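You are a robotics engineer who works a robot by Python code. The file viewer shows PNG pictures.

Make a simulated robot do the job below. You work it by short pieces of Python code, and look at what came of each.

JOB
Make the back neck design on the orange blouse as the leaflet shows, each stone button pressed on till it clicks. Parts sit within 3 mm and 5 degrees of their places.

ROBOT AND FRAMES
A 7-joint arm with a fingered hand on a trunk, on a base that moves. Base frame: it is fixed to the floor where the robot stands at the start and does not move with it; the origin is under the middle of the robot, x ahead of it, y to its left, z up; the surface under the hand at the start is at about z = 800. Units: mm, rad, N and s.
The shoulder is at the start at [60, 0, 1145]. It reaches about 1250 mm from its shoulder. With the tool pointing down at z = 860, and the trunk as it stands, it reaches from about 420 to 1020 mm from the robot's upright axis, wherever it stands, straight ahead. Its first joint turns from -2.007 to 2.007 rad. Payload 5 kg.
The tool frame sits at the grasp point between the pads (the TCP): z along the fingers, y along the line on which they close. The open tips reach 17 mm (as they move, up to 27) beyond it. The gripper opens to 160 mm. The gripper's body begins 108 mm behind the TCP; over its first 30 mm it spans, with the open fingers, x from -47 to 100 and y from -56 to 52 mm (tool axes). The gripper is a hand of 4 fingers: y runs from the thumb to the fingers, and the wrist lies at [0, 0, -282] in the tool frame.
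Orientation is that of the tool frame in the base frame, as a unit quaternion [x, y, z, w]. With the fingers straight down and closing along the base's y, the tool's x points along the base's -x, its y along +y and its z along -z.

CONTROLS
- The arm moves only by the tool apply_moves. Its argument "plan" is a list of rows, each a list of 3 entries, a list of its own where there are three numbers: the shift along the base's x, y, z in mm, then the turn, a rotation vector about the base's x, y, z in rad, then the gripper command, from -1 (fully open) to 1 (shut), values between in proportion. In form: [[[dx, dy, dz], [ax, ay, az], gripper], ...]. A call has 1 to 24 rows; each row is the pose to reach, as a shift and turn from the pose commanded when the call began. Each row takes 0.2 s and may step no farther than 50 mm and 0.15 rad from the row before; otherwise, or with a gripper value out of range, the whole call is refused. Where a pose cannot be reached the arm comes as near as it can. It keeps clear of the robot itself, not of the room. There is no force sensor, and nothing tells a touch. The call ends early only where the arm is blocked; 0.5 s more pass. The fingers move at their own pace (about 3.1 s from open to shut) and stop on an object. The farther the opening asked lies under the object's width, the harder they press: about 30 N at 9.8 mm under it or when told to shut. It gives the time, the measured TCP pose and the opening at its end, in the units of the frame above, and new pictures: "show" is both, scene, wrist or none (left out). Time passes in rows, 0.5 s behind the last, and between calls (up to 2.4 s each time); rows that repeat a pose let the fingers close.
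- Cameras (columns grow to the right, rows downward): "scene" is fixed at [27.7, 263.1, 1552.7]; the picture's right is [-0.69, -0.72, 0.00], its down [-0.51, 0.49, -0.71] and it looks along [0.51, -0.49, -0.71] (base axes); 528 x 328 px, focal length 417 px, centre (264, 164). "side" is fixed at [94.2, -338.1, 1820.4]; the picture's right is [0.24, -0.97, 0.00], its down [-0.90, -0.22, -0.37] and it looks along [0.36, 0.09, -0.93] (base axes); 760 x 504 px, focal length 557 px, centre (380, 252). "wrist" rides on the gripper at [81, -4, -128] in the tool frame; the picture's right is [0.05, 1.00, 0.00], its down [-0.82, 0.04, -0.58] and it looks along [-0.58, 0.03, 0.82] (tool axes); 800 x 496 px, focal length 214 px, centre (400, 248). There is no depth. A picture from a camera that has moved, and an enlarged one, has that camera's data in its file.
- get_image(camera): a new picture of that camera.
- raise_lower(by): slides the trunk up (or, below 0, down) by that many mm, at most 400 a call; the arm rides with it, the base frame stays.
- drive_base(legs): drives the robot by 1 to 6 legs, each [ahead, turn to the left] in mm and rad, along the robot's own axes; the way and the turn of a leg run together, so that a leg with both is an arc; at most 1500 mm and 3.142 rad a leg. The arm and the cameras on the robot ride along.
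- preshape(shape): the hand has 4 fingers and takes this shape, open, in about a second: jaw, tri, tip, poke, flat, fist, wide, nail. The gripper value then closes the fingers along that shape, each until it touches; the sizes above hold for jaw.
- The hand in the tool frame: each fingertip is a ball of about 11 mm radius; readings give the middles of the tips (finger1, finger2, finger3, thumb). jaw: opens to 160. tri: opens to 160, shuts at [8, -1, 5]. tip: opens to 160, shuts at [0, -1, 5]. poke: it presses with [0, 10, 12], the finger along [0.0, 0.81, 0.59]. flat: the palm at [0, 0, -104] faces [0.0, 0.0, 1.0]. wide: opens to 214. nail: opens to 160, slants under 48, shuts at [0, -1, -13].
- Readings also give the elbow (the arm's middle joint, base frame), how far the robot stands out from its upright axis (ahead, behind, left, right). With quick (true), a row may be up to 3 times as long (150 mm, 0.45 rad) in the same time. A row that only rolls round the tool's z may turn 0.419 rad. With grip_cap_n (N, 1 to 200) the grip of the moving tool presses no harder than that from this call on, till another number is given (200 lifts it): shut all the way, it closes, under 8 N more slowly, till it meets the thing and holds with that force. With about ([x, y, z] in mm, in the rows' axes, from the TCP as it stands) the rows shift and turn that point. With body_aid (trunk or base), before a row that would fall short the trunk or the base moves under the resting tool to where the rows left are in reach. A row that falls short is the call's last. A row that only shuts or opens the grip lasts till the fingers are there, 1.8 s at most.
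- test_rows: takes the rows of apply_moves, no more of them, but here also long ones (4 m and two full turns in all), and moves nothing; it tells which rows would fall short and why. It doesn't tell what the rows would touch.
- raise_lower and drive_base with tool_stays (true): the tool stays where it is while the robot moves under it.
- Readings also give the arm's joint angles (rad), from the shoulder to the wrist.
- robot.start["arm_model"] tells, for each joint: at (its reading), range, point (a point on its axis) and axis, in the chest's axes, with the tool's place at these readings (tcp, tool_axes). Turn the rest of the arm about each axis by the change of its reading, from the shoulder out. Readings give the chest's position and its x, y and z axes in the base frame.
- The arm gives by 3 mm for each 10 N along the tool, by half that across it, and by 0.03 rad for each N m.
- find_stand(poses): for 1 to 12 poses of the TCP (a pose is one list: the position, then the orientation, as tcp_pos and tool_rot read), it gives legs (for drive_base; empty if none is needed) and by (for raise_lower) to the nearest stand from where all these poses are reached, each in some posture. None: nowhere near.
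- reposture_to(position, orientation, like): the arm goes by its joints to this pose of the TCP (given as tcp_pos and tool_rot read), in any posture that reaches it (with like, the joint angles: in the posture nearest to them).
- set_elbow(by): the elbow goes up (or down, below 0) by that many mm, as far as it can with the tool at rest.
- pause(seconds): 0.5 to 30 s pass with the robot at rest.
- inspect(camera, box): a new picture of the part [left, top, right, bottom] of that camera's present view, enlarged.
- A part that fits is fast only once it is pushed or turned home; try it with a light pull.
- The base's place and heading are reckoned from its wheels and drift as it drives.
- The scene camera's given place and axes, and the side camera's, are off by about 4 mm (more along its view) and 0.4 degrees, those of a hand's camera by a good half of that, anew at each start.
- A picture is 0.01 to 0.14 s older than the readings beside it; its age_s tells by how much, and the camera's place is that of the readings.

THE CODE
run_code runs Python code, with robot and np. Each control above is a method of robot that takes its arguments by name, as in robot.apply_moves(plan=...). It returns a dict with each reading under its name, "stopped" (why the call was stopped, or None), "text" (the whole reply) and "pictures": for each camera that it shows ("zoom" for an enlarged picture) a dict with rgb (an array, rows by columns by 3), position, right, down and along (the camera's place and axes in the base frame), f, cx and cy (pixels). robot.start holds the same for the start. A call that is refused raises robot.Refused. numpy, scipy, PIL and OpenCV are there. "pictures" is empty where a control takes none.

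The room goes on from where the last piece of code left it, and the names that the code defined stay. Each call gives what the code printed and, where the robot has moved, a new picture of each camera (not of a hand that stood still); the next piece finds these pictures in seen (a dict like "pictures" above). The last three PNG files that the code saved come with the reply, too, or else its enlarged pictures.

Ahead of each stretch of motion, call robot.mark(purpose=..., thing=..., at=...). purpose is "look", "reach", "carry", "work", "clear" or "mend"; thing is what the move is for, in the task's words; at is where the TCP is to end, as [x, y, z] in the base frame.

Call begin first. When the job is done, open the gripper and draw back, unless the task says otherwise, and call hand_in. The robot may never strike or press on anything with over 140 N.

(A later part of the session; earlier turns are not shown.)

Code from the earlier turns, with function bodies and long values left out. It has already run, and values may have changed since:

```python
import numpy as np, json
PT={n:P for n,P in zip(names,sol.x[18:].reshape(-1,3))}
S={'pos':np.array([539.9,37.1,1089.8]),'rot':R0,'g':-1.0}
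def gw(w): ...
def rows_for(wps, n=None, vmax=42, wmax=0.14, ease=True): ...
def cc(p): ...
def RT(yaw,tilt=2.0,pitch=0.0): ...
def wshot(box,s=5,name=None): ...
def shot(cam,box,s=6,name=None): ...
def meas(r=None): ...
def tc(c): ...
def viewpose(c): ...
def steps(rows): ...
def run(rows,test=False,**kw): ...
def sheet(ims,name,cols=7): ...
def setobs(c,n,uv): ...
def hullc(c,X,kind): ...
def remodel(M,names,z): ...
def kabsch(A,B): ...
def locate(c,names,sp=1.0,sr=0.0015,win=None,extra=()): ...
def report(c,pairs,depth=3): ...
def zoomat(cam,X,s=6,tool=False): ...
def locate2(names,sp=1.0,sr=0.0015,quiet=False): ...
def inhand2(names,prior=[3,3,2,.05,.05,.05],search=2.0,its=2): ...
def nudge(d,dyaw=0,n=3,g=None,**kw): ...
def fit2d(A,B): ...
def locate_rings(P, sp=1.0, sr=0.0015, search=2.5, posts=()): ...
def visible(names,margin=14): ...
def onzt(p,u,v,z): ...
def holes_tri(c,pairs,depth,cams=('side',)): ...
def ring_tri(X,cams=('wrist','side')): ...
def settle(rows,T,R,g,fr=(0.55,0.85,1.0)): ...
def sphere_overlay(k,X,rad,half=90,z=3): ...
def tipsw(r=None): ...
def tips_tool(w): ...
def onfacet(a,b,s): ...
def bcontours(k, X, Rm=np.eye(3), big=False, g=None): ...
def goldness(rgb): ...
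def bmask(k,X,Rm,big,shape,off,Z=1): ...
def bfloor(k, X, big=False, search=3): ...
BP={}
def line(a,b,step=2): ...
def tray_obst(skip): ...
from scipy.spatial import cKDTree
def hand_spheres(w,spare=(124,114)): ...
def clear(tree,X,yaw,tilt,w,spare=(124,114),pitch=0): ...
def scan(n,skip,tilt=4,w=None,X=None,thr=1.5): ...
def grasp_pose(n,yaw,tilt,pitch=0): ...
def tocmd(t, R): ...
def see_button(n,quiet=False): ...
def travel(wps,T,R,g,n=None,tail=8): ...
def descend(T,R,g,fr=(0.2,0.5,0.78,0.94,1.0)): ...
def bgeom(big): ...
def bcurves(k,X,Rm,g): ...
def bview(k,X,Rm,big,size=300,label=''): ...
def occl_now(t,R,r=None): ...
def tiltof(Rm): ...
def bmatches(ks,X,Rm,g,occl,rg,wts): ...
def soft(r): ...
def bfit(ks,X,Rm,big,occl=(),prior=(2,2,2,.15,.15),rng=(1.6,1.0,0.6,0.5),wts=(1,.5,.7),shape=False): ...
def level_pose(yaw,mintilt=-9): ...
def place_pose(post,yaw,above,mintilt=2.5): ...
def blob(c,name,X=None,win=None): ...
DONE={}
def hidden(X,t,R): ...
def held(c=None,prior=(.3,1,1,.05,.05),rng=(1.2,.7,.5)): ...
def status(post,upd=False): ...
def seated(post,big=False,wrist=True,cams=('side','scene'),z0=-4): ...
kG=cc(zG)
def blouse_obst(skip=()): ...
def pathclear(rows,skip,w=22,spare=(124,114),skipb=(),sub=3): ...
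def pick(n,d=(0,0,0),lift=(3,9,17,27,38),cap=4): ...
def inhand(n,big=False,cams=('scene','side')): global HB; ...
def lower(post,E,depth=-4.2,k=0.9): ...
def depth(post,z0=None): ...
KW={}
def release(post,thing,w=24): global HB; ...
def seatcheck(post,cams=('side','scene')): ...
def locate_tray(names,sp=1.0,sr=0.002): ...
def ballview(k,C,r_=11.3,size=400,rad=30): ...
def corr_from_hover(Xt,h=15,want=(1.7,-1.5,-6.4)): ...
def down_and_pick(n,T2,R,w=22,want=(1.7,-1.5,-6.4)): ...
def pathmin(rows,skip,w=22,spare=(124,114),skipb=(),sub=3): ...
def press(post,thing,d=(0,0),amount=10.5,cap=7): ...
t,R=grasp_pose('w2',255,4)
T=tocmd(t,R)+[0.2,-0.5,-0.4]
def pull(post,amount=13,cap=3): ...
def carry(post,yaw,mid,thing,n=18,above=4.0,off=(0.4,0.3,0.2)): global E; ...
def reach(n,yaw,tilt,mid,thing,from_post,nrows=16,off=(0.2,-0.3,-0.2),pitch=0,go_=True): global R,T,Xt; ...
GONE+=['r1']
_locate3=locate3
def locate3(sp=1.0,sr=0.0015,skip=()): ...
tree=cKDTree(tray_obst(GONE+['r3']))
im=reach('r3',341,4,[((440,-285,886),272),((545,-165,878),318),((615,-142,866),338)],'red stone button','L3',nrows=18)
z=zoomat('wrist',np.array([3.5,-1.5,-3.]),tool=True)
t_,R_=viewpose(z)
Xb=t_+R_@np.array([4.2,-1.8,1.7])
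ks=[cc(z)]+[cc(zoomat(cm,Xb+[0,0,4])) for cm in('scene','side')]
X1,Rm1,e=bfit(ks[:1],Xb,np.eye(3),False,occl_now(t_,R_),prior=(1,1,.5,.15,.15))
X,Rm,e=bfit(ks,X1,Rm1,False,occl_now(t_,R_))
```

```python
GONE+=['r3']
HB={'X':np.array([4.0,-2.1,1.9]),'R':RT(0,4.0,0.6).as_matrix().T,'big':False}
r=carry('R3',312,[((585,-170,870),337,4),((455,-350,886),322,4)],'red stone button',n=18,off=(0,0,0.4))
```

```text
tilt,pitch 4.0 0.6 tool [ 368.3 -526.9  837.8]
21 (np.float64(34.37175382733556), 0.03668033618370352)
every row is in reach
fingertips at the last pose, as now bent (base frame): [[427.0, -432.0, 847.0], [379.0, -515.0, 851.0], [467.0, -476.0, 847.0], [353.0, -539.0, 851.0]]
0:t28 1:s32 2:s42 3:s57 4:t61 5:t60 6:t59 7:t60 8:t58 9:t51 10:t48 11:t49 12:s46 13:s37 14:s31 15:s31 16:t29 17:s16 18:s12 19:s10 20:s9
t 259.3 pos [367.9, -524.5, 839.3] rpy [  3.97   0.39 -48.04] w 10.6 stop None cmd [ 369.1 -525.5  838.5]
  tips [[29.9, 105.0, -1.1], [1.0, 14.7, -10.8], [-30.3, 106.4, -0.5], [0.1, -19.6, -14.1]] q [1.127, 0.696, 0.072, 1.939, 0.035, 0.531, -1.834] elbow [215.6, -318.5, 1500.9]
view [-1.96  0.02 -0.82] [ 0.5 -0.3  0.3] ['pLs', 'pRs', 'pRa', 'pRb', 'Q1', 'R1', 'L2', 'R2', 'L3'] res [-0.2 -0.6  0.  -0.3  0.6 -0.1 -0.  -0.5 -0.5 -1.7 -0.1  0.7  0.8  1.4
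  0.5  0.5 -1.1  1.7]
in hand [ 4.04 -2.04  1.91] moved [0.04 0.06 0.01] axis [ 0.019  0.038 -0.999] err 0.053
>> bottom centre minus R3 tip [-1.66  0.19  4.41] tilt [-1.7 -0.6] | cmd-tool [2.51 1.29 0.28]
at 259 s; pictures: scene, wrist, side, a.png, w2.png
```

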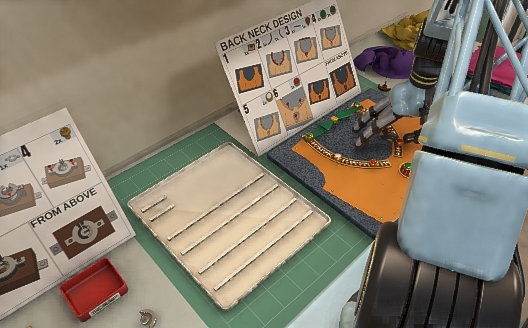

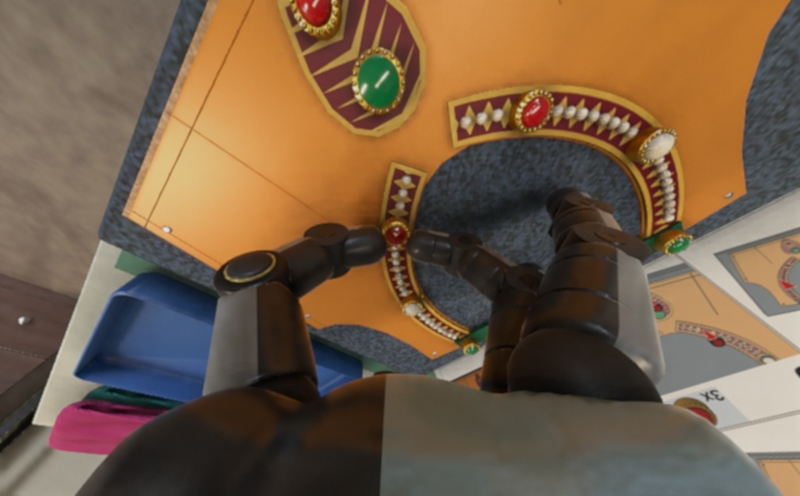

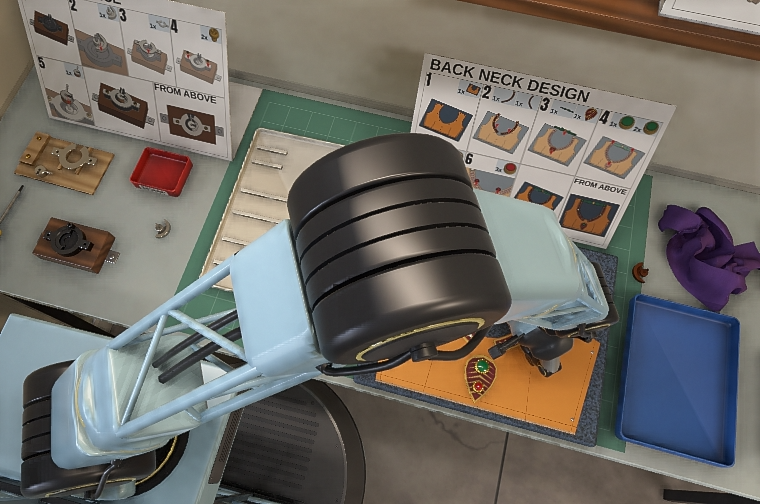

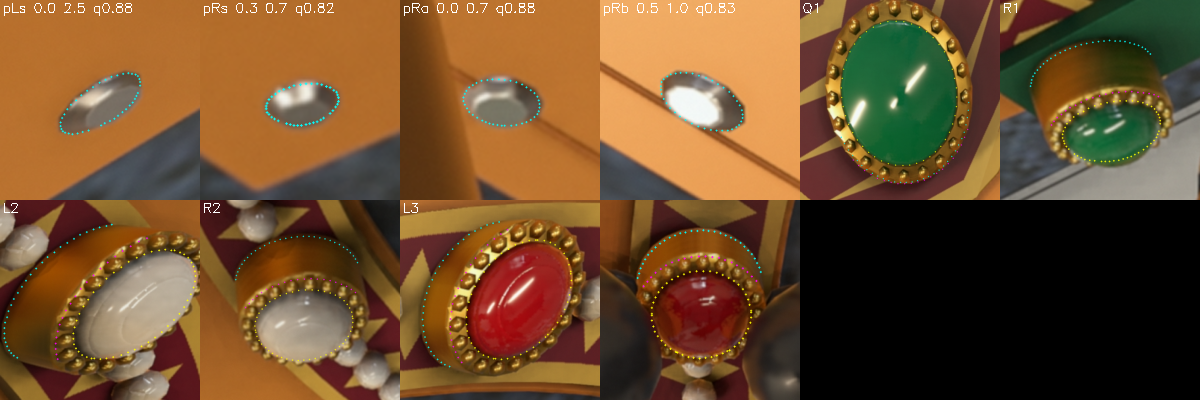

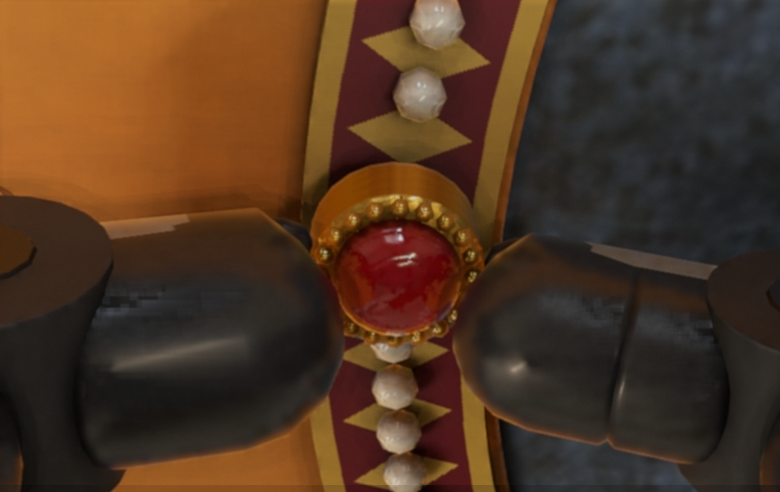

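```python
p=S['pos'].copy();d=np.array([1.2,-0.2,-3.0])
r=run([(p+d*[a,a,b],S['rot'],1.0) for a,b in((0.7,0.3),(1,0.7),(1,1))])
E,ims=status('R3')
if np.linalg.norm(E[:2])<1.3 and E[2]>0.3:
    p=S['pos'].copy();d=np.array([-0.8*E[0],-0.8*E[1],-4.0-E[2]])
    r=run([(p+d*[a,a,b],S['rot'],1.0) for a,b in((1,0.15),(1,0.5),(1,0.82),(1,1))])
    E,im0=depth('R3');sheet([im0],'a.png')
c=wshot([330,190,460,272],6,'w2.png')
```

```text
t 260.3 pos [369.7, -524.7, 836.1] rpy [  3.97   0.39 -48.04] w 10.6 stop None cmd [ 370.3 -525.7  835.5]
  tips [[29.9, 105.0, -1.1], [1.0, 14.7, -10.8], [-30.3, 106.4, -0.5], [0.1, -19.6, -14.1]] q [1.124, 0.702, 0.072, 1.936, 0.035, 0.527, -1.831] elbow [214.3, -320.9, 1498.4]
view [-2.1   0.63 -0.64] [-0.8 -0.4 -1. ] ['pLs', 'pRs', 'pRa', 'pRb', 'Q1', 'R1', 'L2', 'R2', 'L3'] res [-0.3 -0.9  0.8 -0.3 -1.4  0.1  0.2 -0.6 -0.  -1.8  0.   0.7  1.   1.3
  0.6  0.5 -0.9  1.7]
in hand [ 3.94 -2.08  2.01] moved [-0.06  0.02  0.11] axis [ 0.025  0.037 -0.999] err 0.056
>> bottom centre minus R3 tip [0.3  0.03 1.69] tilt [-2.  -0.4] | cmd-tool [ 1.78  1.16 -0.11]
t 261.3 pos [368.4, -525.1, 830.9] rpy [  3.97   0.39 -48.04] w 11.6 stop None cmd [ 370.1 -525.7  829.8]
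  tips [[29.9, 105.0, -1.1], [0.4, 14.7, -12.3], [-30.3, 106.4, -0.5], [0.1, -19.6, -14.1]] q [1.124, 0.709, 0.072, 1.937, 0.033, 0.518, -1.831] elbow [216.8, -323.6, 1498.5]
view [-2.    0.07  0.45] [ 0.3 -0.9  1.5] ['pLs', 'pRs', 'pRb', 'Q1', 'R1', 'L2', 'R2', 'L3'] res [-0.2 -0.9  0.4 -0.3  0.1 -0.4 -0.6 -1.9  0.1  0.7  1.1  1.4  0.6  0.5
 -1.   1.6]
>> R3 bottom minus tip [-0.16 -0.02 -3.74] on-axis depth -3.91 tilt [-0.8 -0.6] err 0.064 | cmd-tool [ 2.29  0.73 -1.17]
at 261 s; pictures: scene, wrist, side, a.png, w2.png
```

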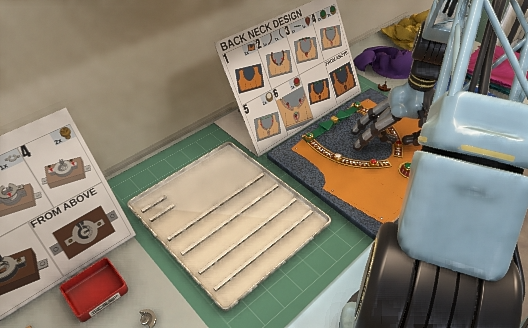

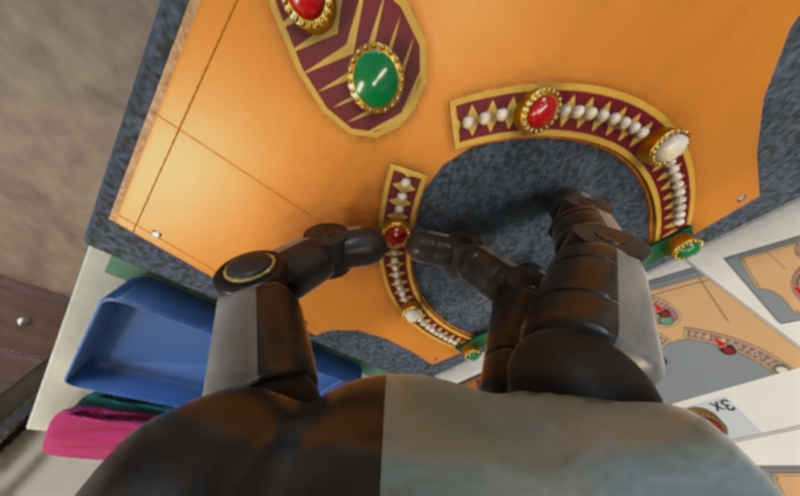

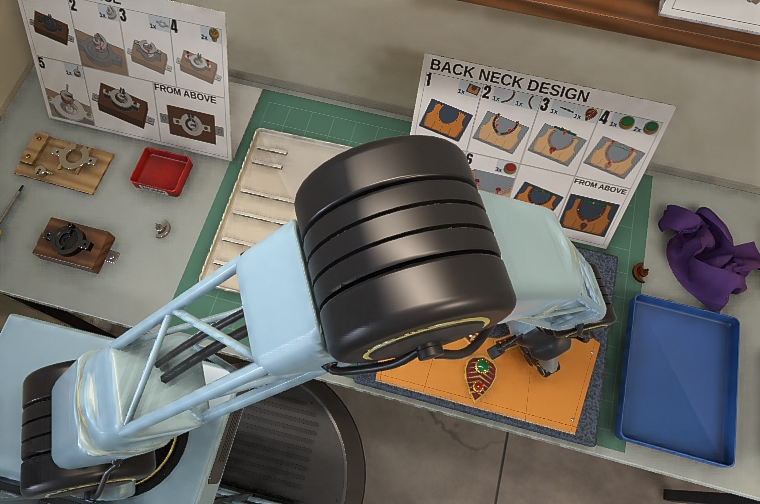

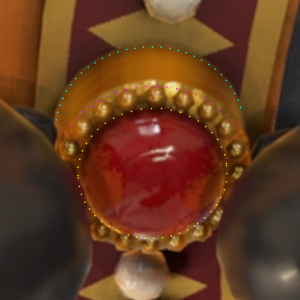

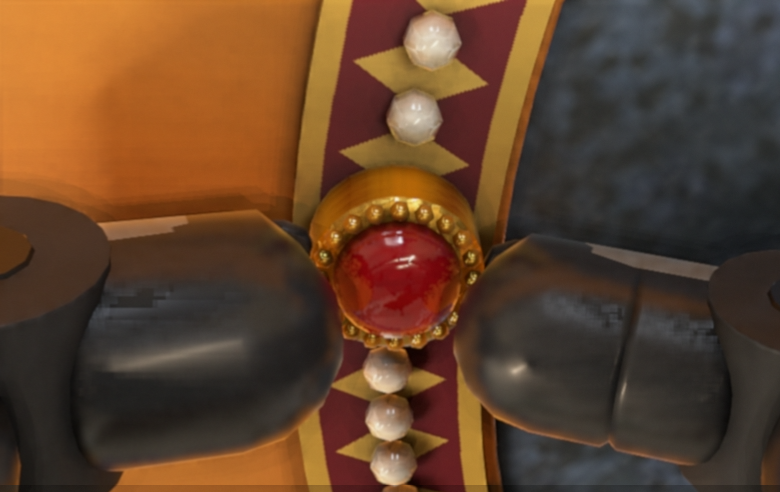

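```python
E,im1=press('R3','red stone button',(-0.3,0.4),amount=10,cap=6)
if np.linalg.norm(E[:2])<0.9 and E[2]<-2.5:
    E,im2=pull('R3',13.1);sheet([im0,im1,im2],'a.png')
c=wshot([330,190,460,272],6,'w2.png')
```

```text
t 262.3 pos [368.5, -524.6, 828.3] rpy [  4.06   0.18 -48.2 ] w 15.4 stop None cmd [ 369.8 -525.3  819.8]
  tips [[29.5, 98.2, 2.6], [0.1, 14.7, -13.0], [-30.0, 97.8, 3.2], [0.0, -20.4, -16.0]] q [1.131, 0.716, 0.077, 1.936, 0.035, 0.515, -1.834] elbow [217.5, -324.0, 1492.6]
view [ 0.04 -0.3  -1.08] [1.6 0.6 2.6] ['pLs', 'pRs', 'pRb', 'Q1', 'R1', 'L2', 'R2', 'L3'] res [ 3.5 -3.1 -0.1 -0.6 -3.6 -3.4 -0.6  1.9  1.   0.1  3.3 -3.2 -0.2 -2.
  0.3  0.3]
>> R3 bottom minus tip [ 0.59 -0.76 -1.36] on-axis depth 0.13 tilt [-2.9  2.9] err 0.067 | cmd-tool [-0.1   2.78 -7.98]
at 262 s; pictures: scene, wrist, side, w2.png
```

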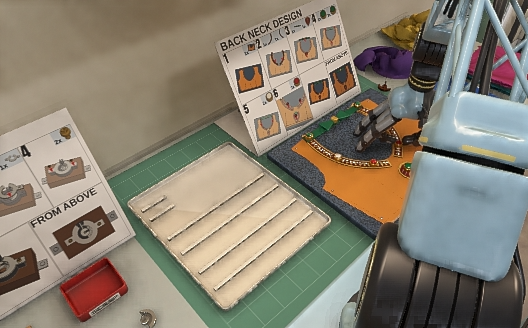

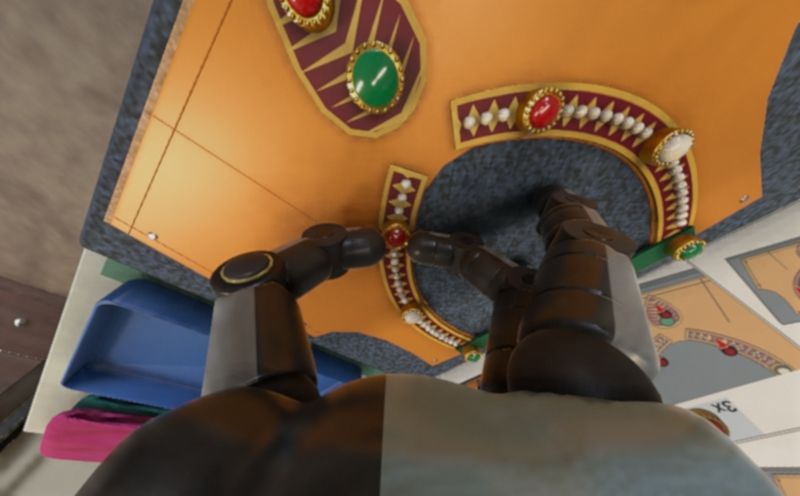

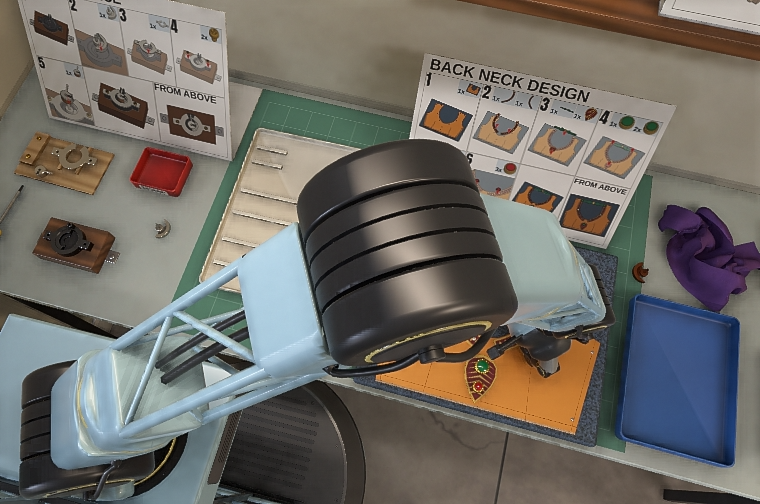

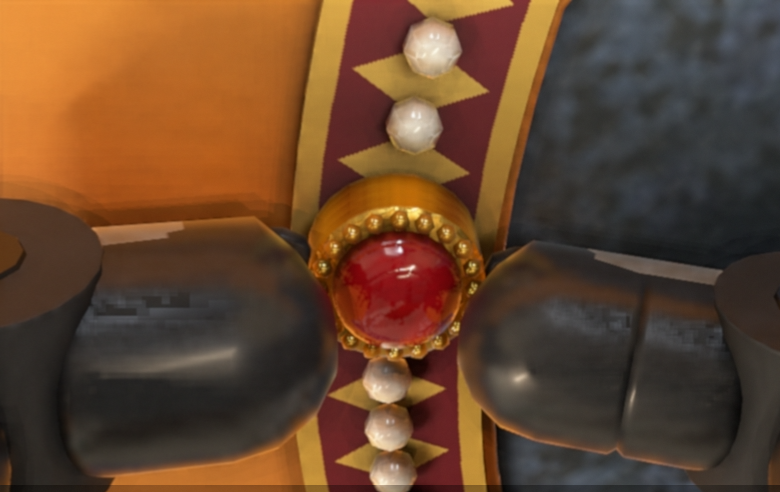

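```python
_locate3(skip=['R3'])
E,im1=depth('R3')
if np.linalg.norm(E[:2])<0.9 and E[2]<-2.5:
    p=S['pos'].copy();run([(p+[0,0,13.1*a],S['rot'],1.0) for a in(.3,.6,.8,.92,1)],grip_cap_n=3)
    _locate3(skip=['R3']);E,im2=depth('R3');sheet([im0,im1,im2],'a.png')
c=wshot([330,190,460,272],6,'w2.png')
```

```text
view [-1.86  1.56 -0.08] [ 0.1  0.3 -0.2] ['pLs', 'pRs', 'pRb'] res [ 0.   0.   0.2 -0.2 -0.1 -0.1]
view [-1.92  1.4  -0.09] [ 0.4 -0.2 -0. ] ['pLs', 'pRs', 'pRb', 'Q1', 'R1', 'L2', 'R2', 'L3'] res [-0.2 -0.6  0.3 -0.5  0.  -0.4 -0.2 -1.5 -0.1  0.6  0.9  1.6  0.7  0.6
 -0.9  1.7]
>> R3 bottom minus tip [-0.16 -0.04 -3.82] on-axis depth -3.97 tilt [-0.7 -0.1] err 0.046 | cmd-tool [ 1.86  1.07 -8.97]
t 263.8 pos [369.4, -524.9, 831.5] rpy [  4.02   0.28 -47.94] w 10.6 stop None cmd [ 369.8 -525.3  832.9]
  tips [[30.5, 110.1, -1.8], [-0.1, 15.4, -11.0], [-30.0, 109.5, -3.6], [-0.6, -20.1, -13.5]] q [1.127, 0.707, 0.075, 1.939, 0.031, 0.52, -1.831] elbow [215.6, -321.5, 1494.3]
view [-2.45 -0.03  0.2 ] [-0.   0.3 -1.1] ['pLs', 'pRs', 'pRb'] res [-0.   0.  -0.1 -0.1 -0.2 -0.1]
view [-2.53 -0.22  0.19] [ 0.2 -0.3 -0.8] ['pLs', 'pRs', 'pRb', 'Q1', 'R1', 'L2', 'R2', 'L3'] res [-0.3 -0.5  0.3 -0.4 -0.  -0.5 -0.3 -1.8 -0.1  0.6  1.2  1.6  0.5  0.5
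 -0.9  1.7]
>> R3 bottom minus tip [-0.14 -0.01 -3.88] on-axis depth -4.05 tilt [-0.8 -0.7] err 0.07 | cmd-tool [2.16 0.83 1.16]
at 264 s; pictures: scene, wrist, side, a.png, w2.png
```

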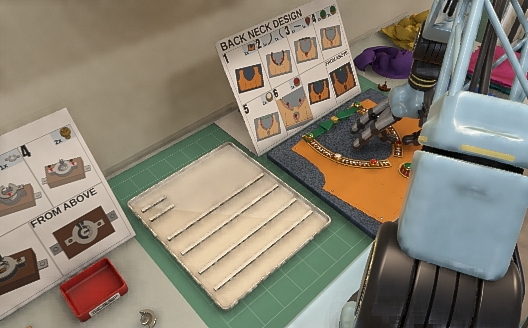

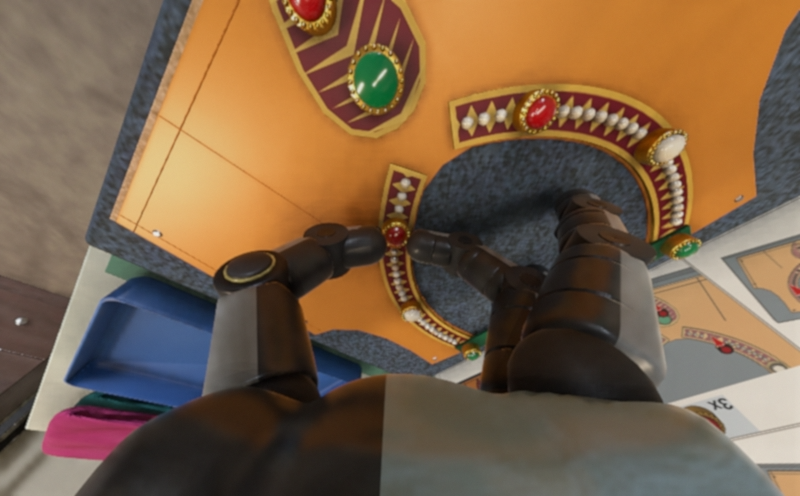

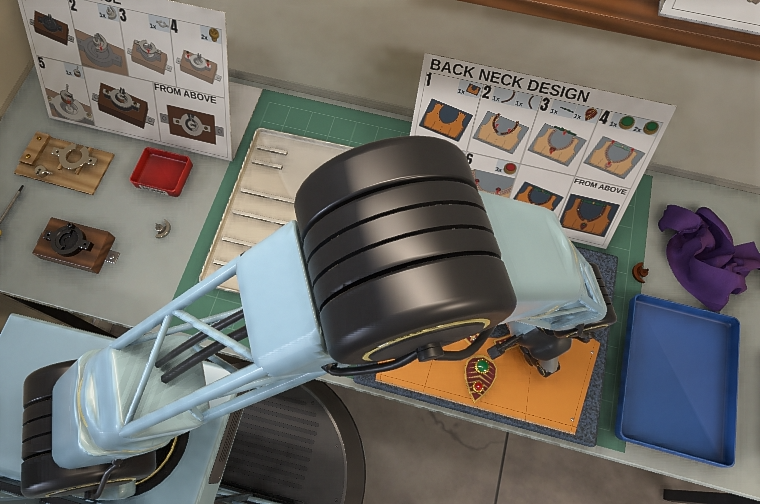

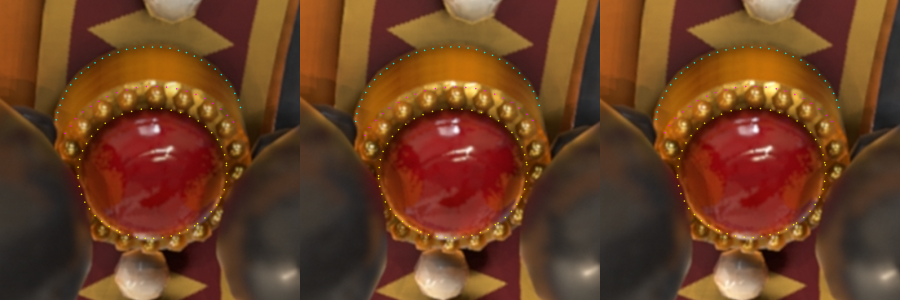

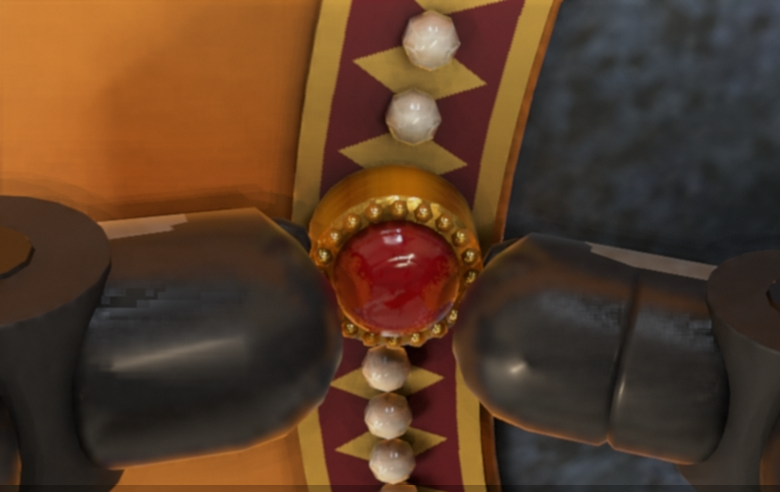

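```python
p=S['pos'].copy();Tf=np.array([455,-140,985.]);Rf=RT(318,0)
robot.mark(purpose='clear',thing='red stone button',at=Tf.tolist())
run([(p,S['rot'],gw(24)),(p+[0,0,3],S['rot'],gw(24))]);DONE['R3']=True;HB={}
_locate3();c,_=locate3();z=zoomat('wrist',PT['R3']+[0,0,1]);KW['R3']=(cc(z),occl_now(*viewpose(z)))
p=S['pos'].copy()
wps=[(p+[2,6,45],S['rot'],gw(30)),(np.array([390,-440,945.]),RT(314,2),gw(70)),(Tf,Rf,-1.0)]
rows=rows_for(wps,n=15);st=steps(rows);print(st);cl=pathmin(rows,GONE,skipb=['R3'],spare=(125,125))
if run(rows,test=True) and st[0]<49.5: r=run(rows)
```

```text
t 265.6 pos [368.0, -525.7, 835.8] rpy [  3.71   0.4  -48.04] w 22.8 stop None cmd [ 369.8 -525.3  835.9]
  tips [[29.8, 124.0, -15.1], [0.1, 22.0, -11.0], [-30.5, 124.8, -14.4], [-0.4, -25.4, -14.0]] q [1.127, 0.698, 0.075, 1.939, 0.031, 0.527, -1.829] elbow [215.6, -318.7, 1500.9]
view [-1.61  0.95  0.38] [ 0.7 -0.4  1.8] ['pLs', 'pRs', 'pRa', 'pRb'] res [ 0.2 -0.3 -0.4  0.1 -0.3 -0.2  0.2  0.3]
view [-1.74  0.71  0.32] [ 1.  -1.2  2.3] ['pLs', 'pRs', 'pRa', 'pRb', 'Q1', 'R1', 'L2', 'R2', 'L3', 'R3'] res [-0.  -0.7  0.6 -0.2  0.6 -0.2  0.  -0.4 -1.3 -1.5  0.   0.8  0.6  1.4
  0.2  0.5 -1.5  1.8  0.2  0.3]
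(np.float64(37.232851236566525), 0.01614010451999261)
0:t19 1:t36 2:t60 3:t84 4:f105 5:t112 6:t117 7:f127 8:t137 9:s144 10:s146 11:s154 12:t166 13:t173 14:f176
every row is in reach
fingertips at the last pose, as now bent (base frame): [[515.0, -26.0, 1000.0], [469.0, -123.0, 996.0], [560.0, -66.0, 1000.0], [437.0, -158.0, 999.0]]
t 269.1 pos [452.1, -140.0, 985.1] rpy [-2.000e-02 -2.500e-01 -4.194e+01] w 159.5 stop None cmd [ 455. -140.  985.]
  tips [[29.8, 124.0, -15.1], [-0.8, 89.5, 5.9], [-30.1, 124.4, -14.1], [-0.1, -92.5, 4.3]] q [0.531, 0.176, 0.204, 2.393, -0.073, 0.572, -1.107] elbow [177.0, -56.9, 1632.4]
at 269 s; pictures: scene, wrist, side, 1960_zoom.png, 1962_zoom.png, 1964_zoom.png
```

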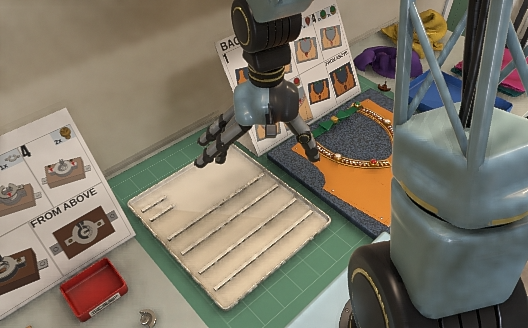

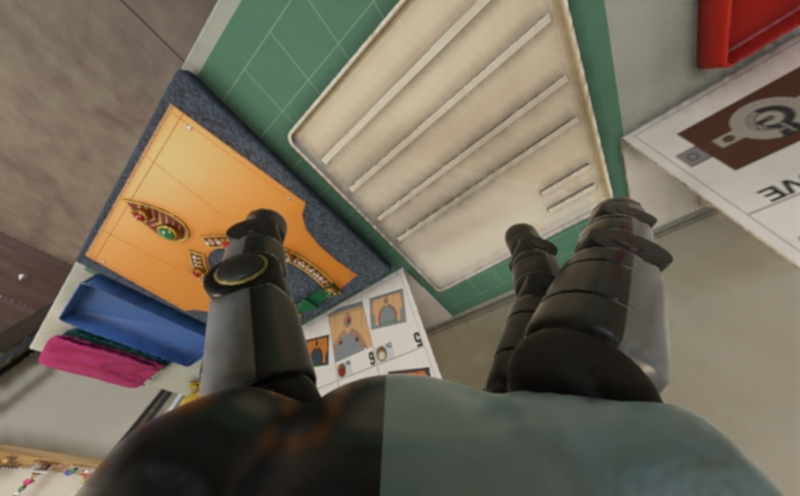

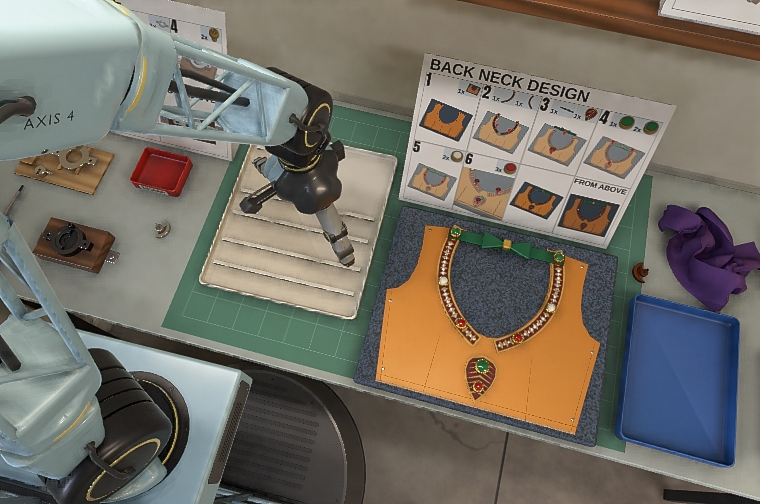

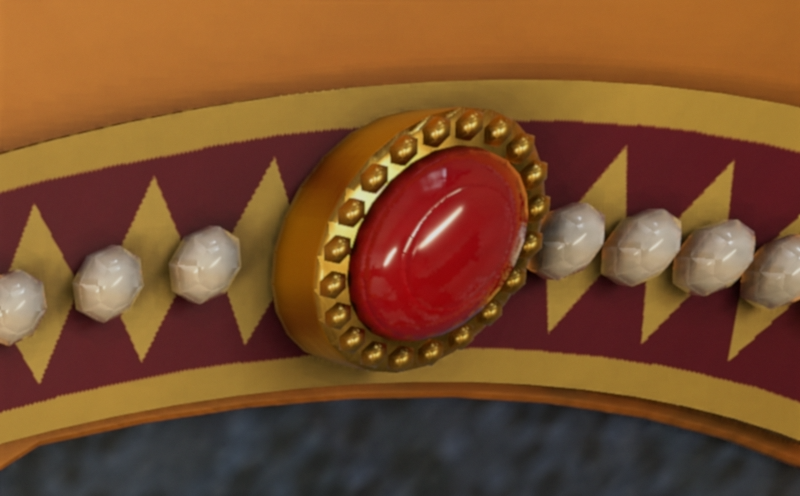

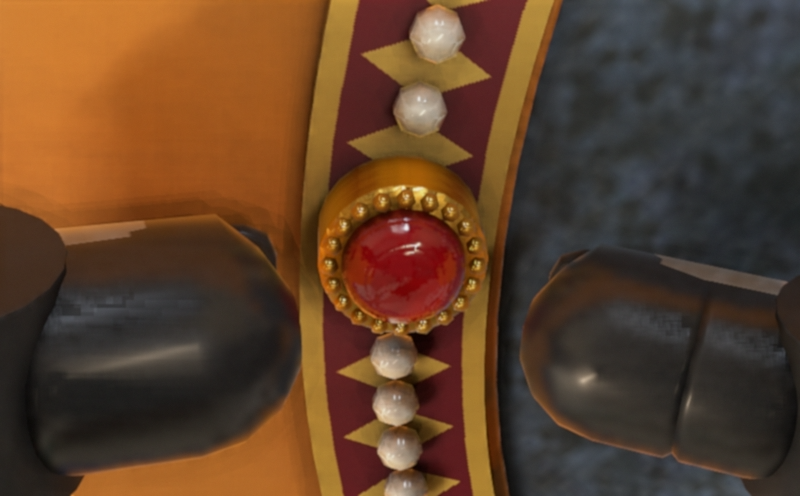

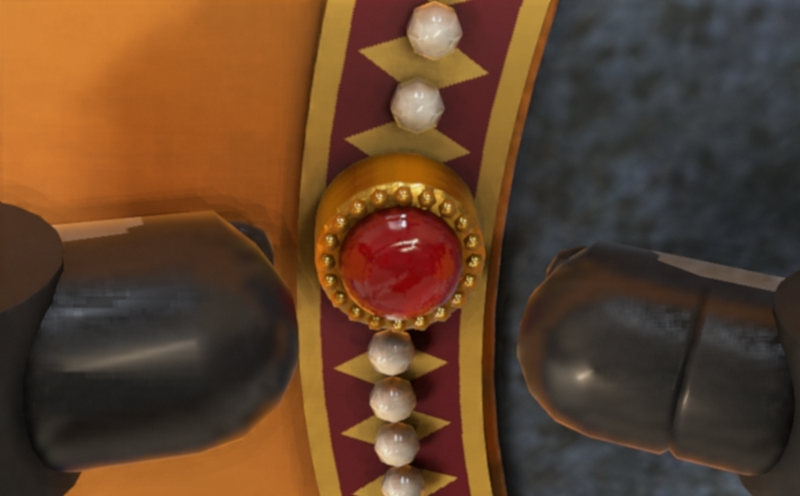

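```python
ims=[]
KW['Q1']=(kG,())
for post in('L1','R1','Q1','L2','R2','L3','R3','Q2'):
    big=post=='Q1';ks=[KW[post][0],cc(zoomat('side',PT[post]+[0,0,1]))]
    X,Rm,e=bfit(ks,PT[post]+[0,0,-3.5],np.eye(3),big,KW[post][1],prior=(.5,.5,2,.05,.05));print(post,(X-PT[post]).round(2),tiltof(Rm),round(e,3))
a=shot('side',[380,200,615,440],4);b=shot('side',[500,165,630,245],6)
sheet([a['rgb'],b['rgb']],'a.png')
now=robot.get_image(camera='side')['pictures']['side']['rgb'];st0=robot.start['pictures']['side']['rgb']
sheet([st0,now],'b.png',cols=1)
```

```text
L1 [-0.24  0.09 -3.71] [2.2 1.1] 0.069
R1 [-0.14  0.08 -3.58] [2.2 0.8] 0.078
Q1 [ 0.19 -0.04 -4.1 ] [1.3 0.3] 0.05
L2 [ 0.08  0.12 -4.01] [-1.   0.2] 0.076
R2 [ 0.23 -0.2  -4.11] [-0.4  1.3] 0.072
L3 [ 0.1   0.2  -3.95] [0.8 0.2] 0.073
R3 [ 0.2  -0.23 -4.65] [ 0.1 -0.1] 0.077
Q2 [ 0.28 -0.17 -4.29] [-0.1  0.3] 0.084
at 269 s; pictures: a.png, b.png
```

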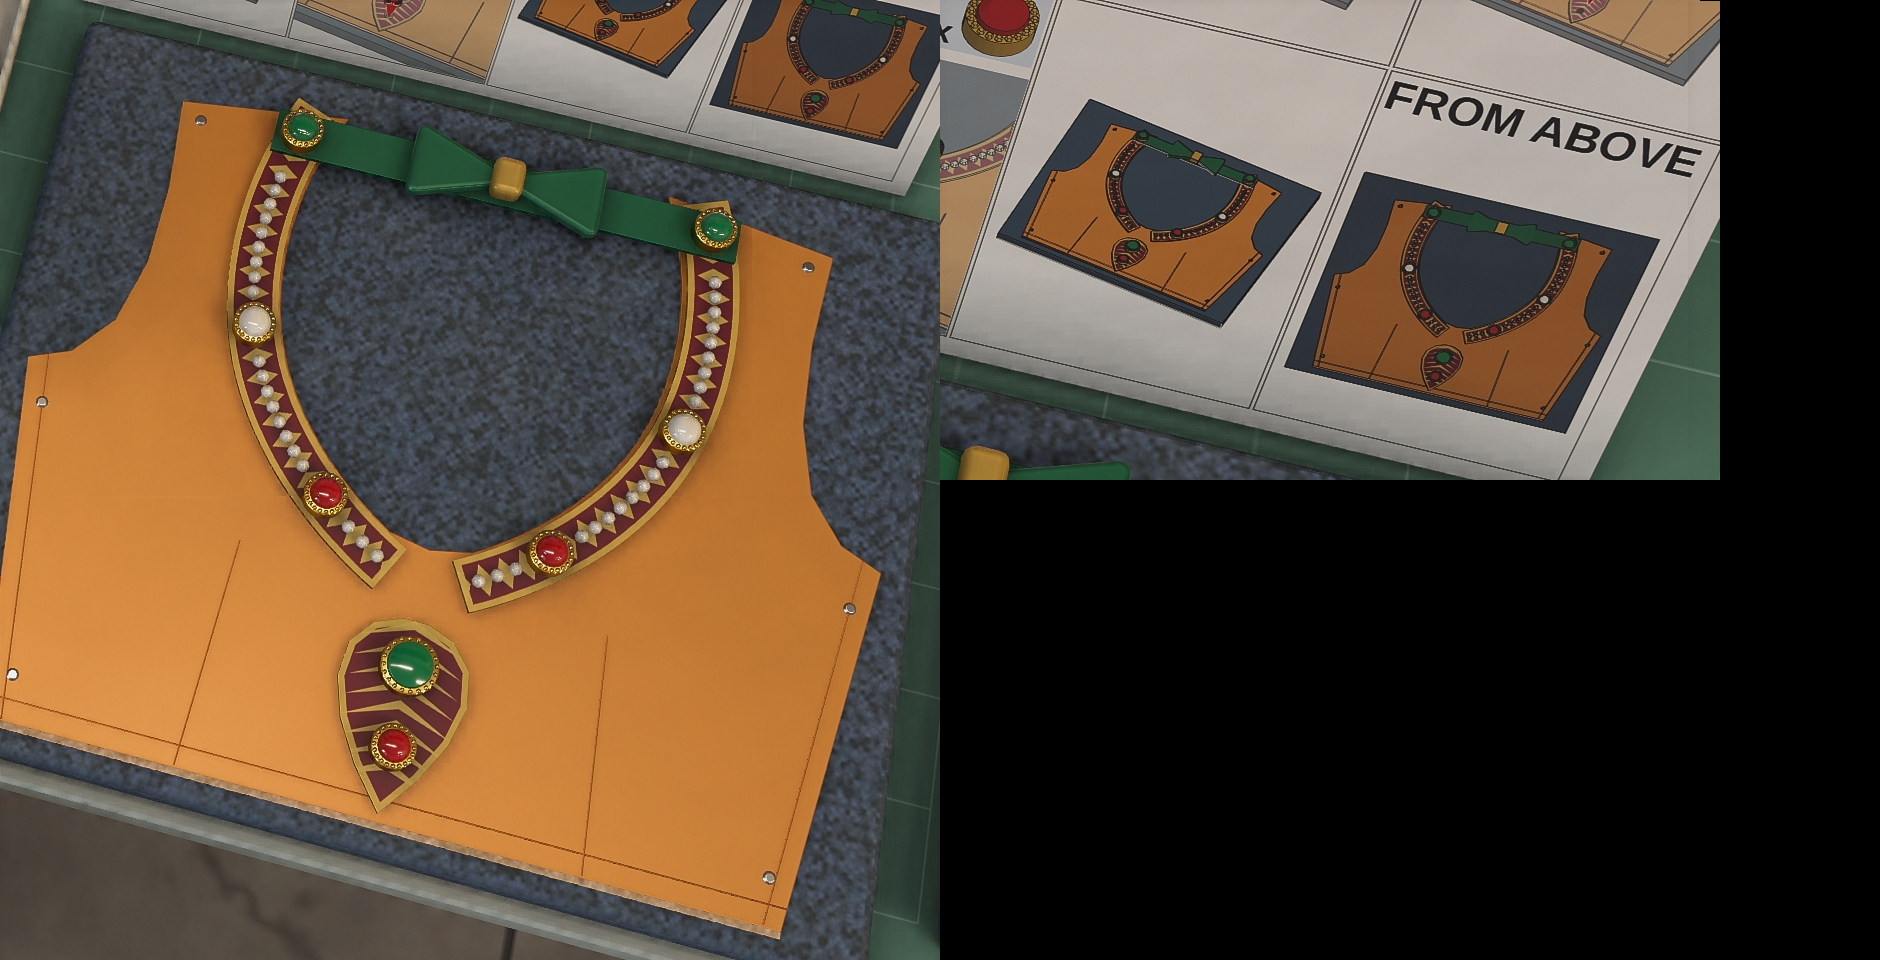

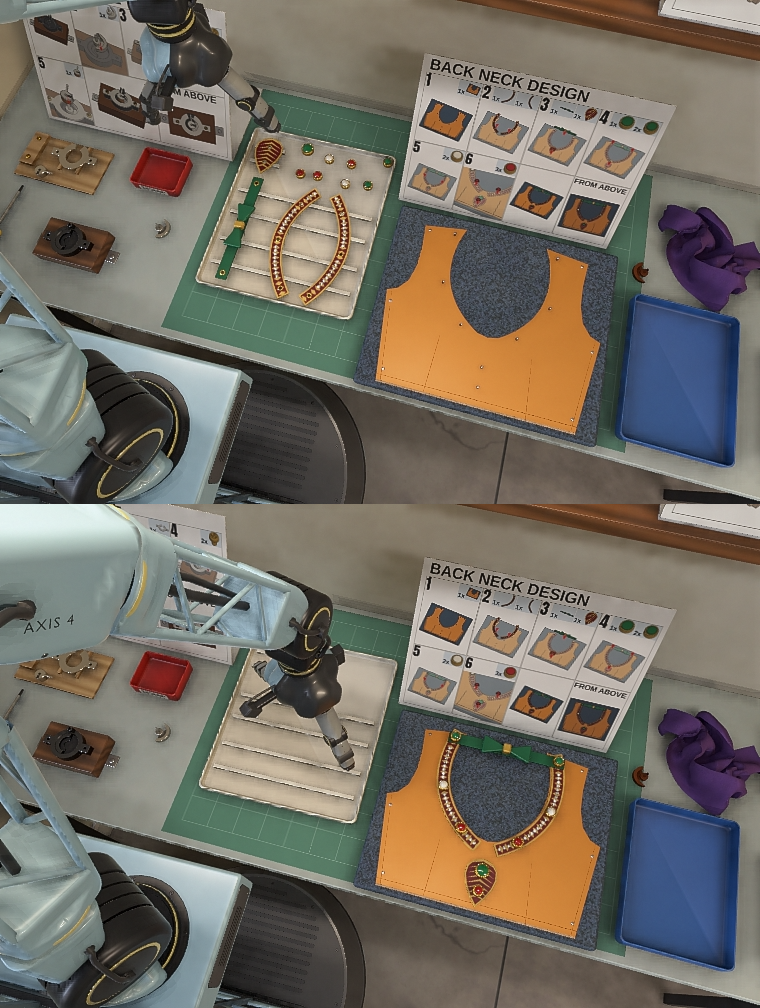

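Request:
hand_in()

```text
Handed in.
```

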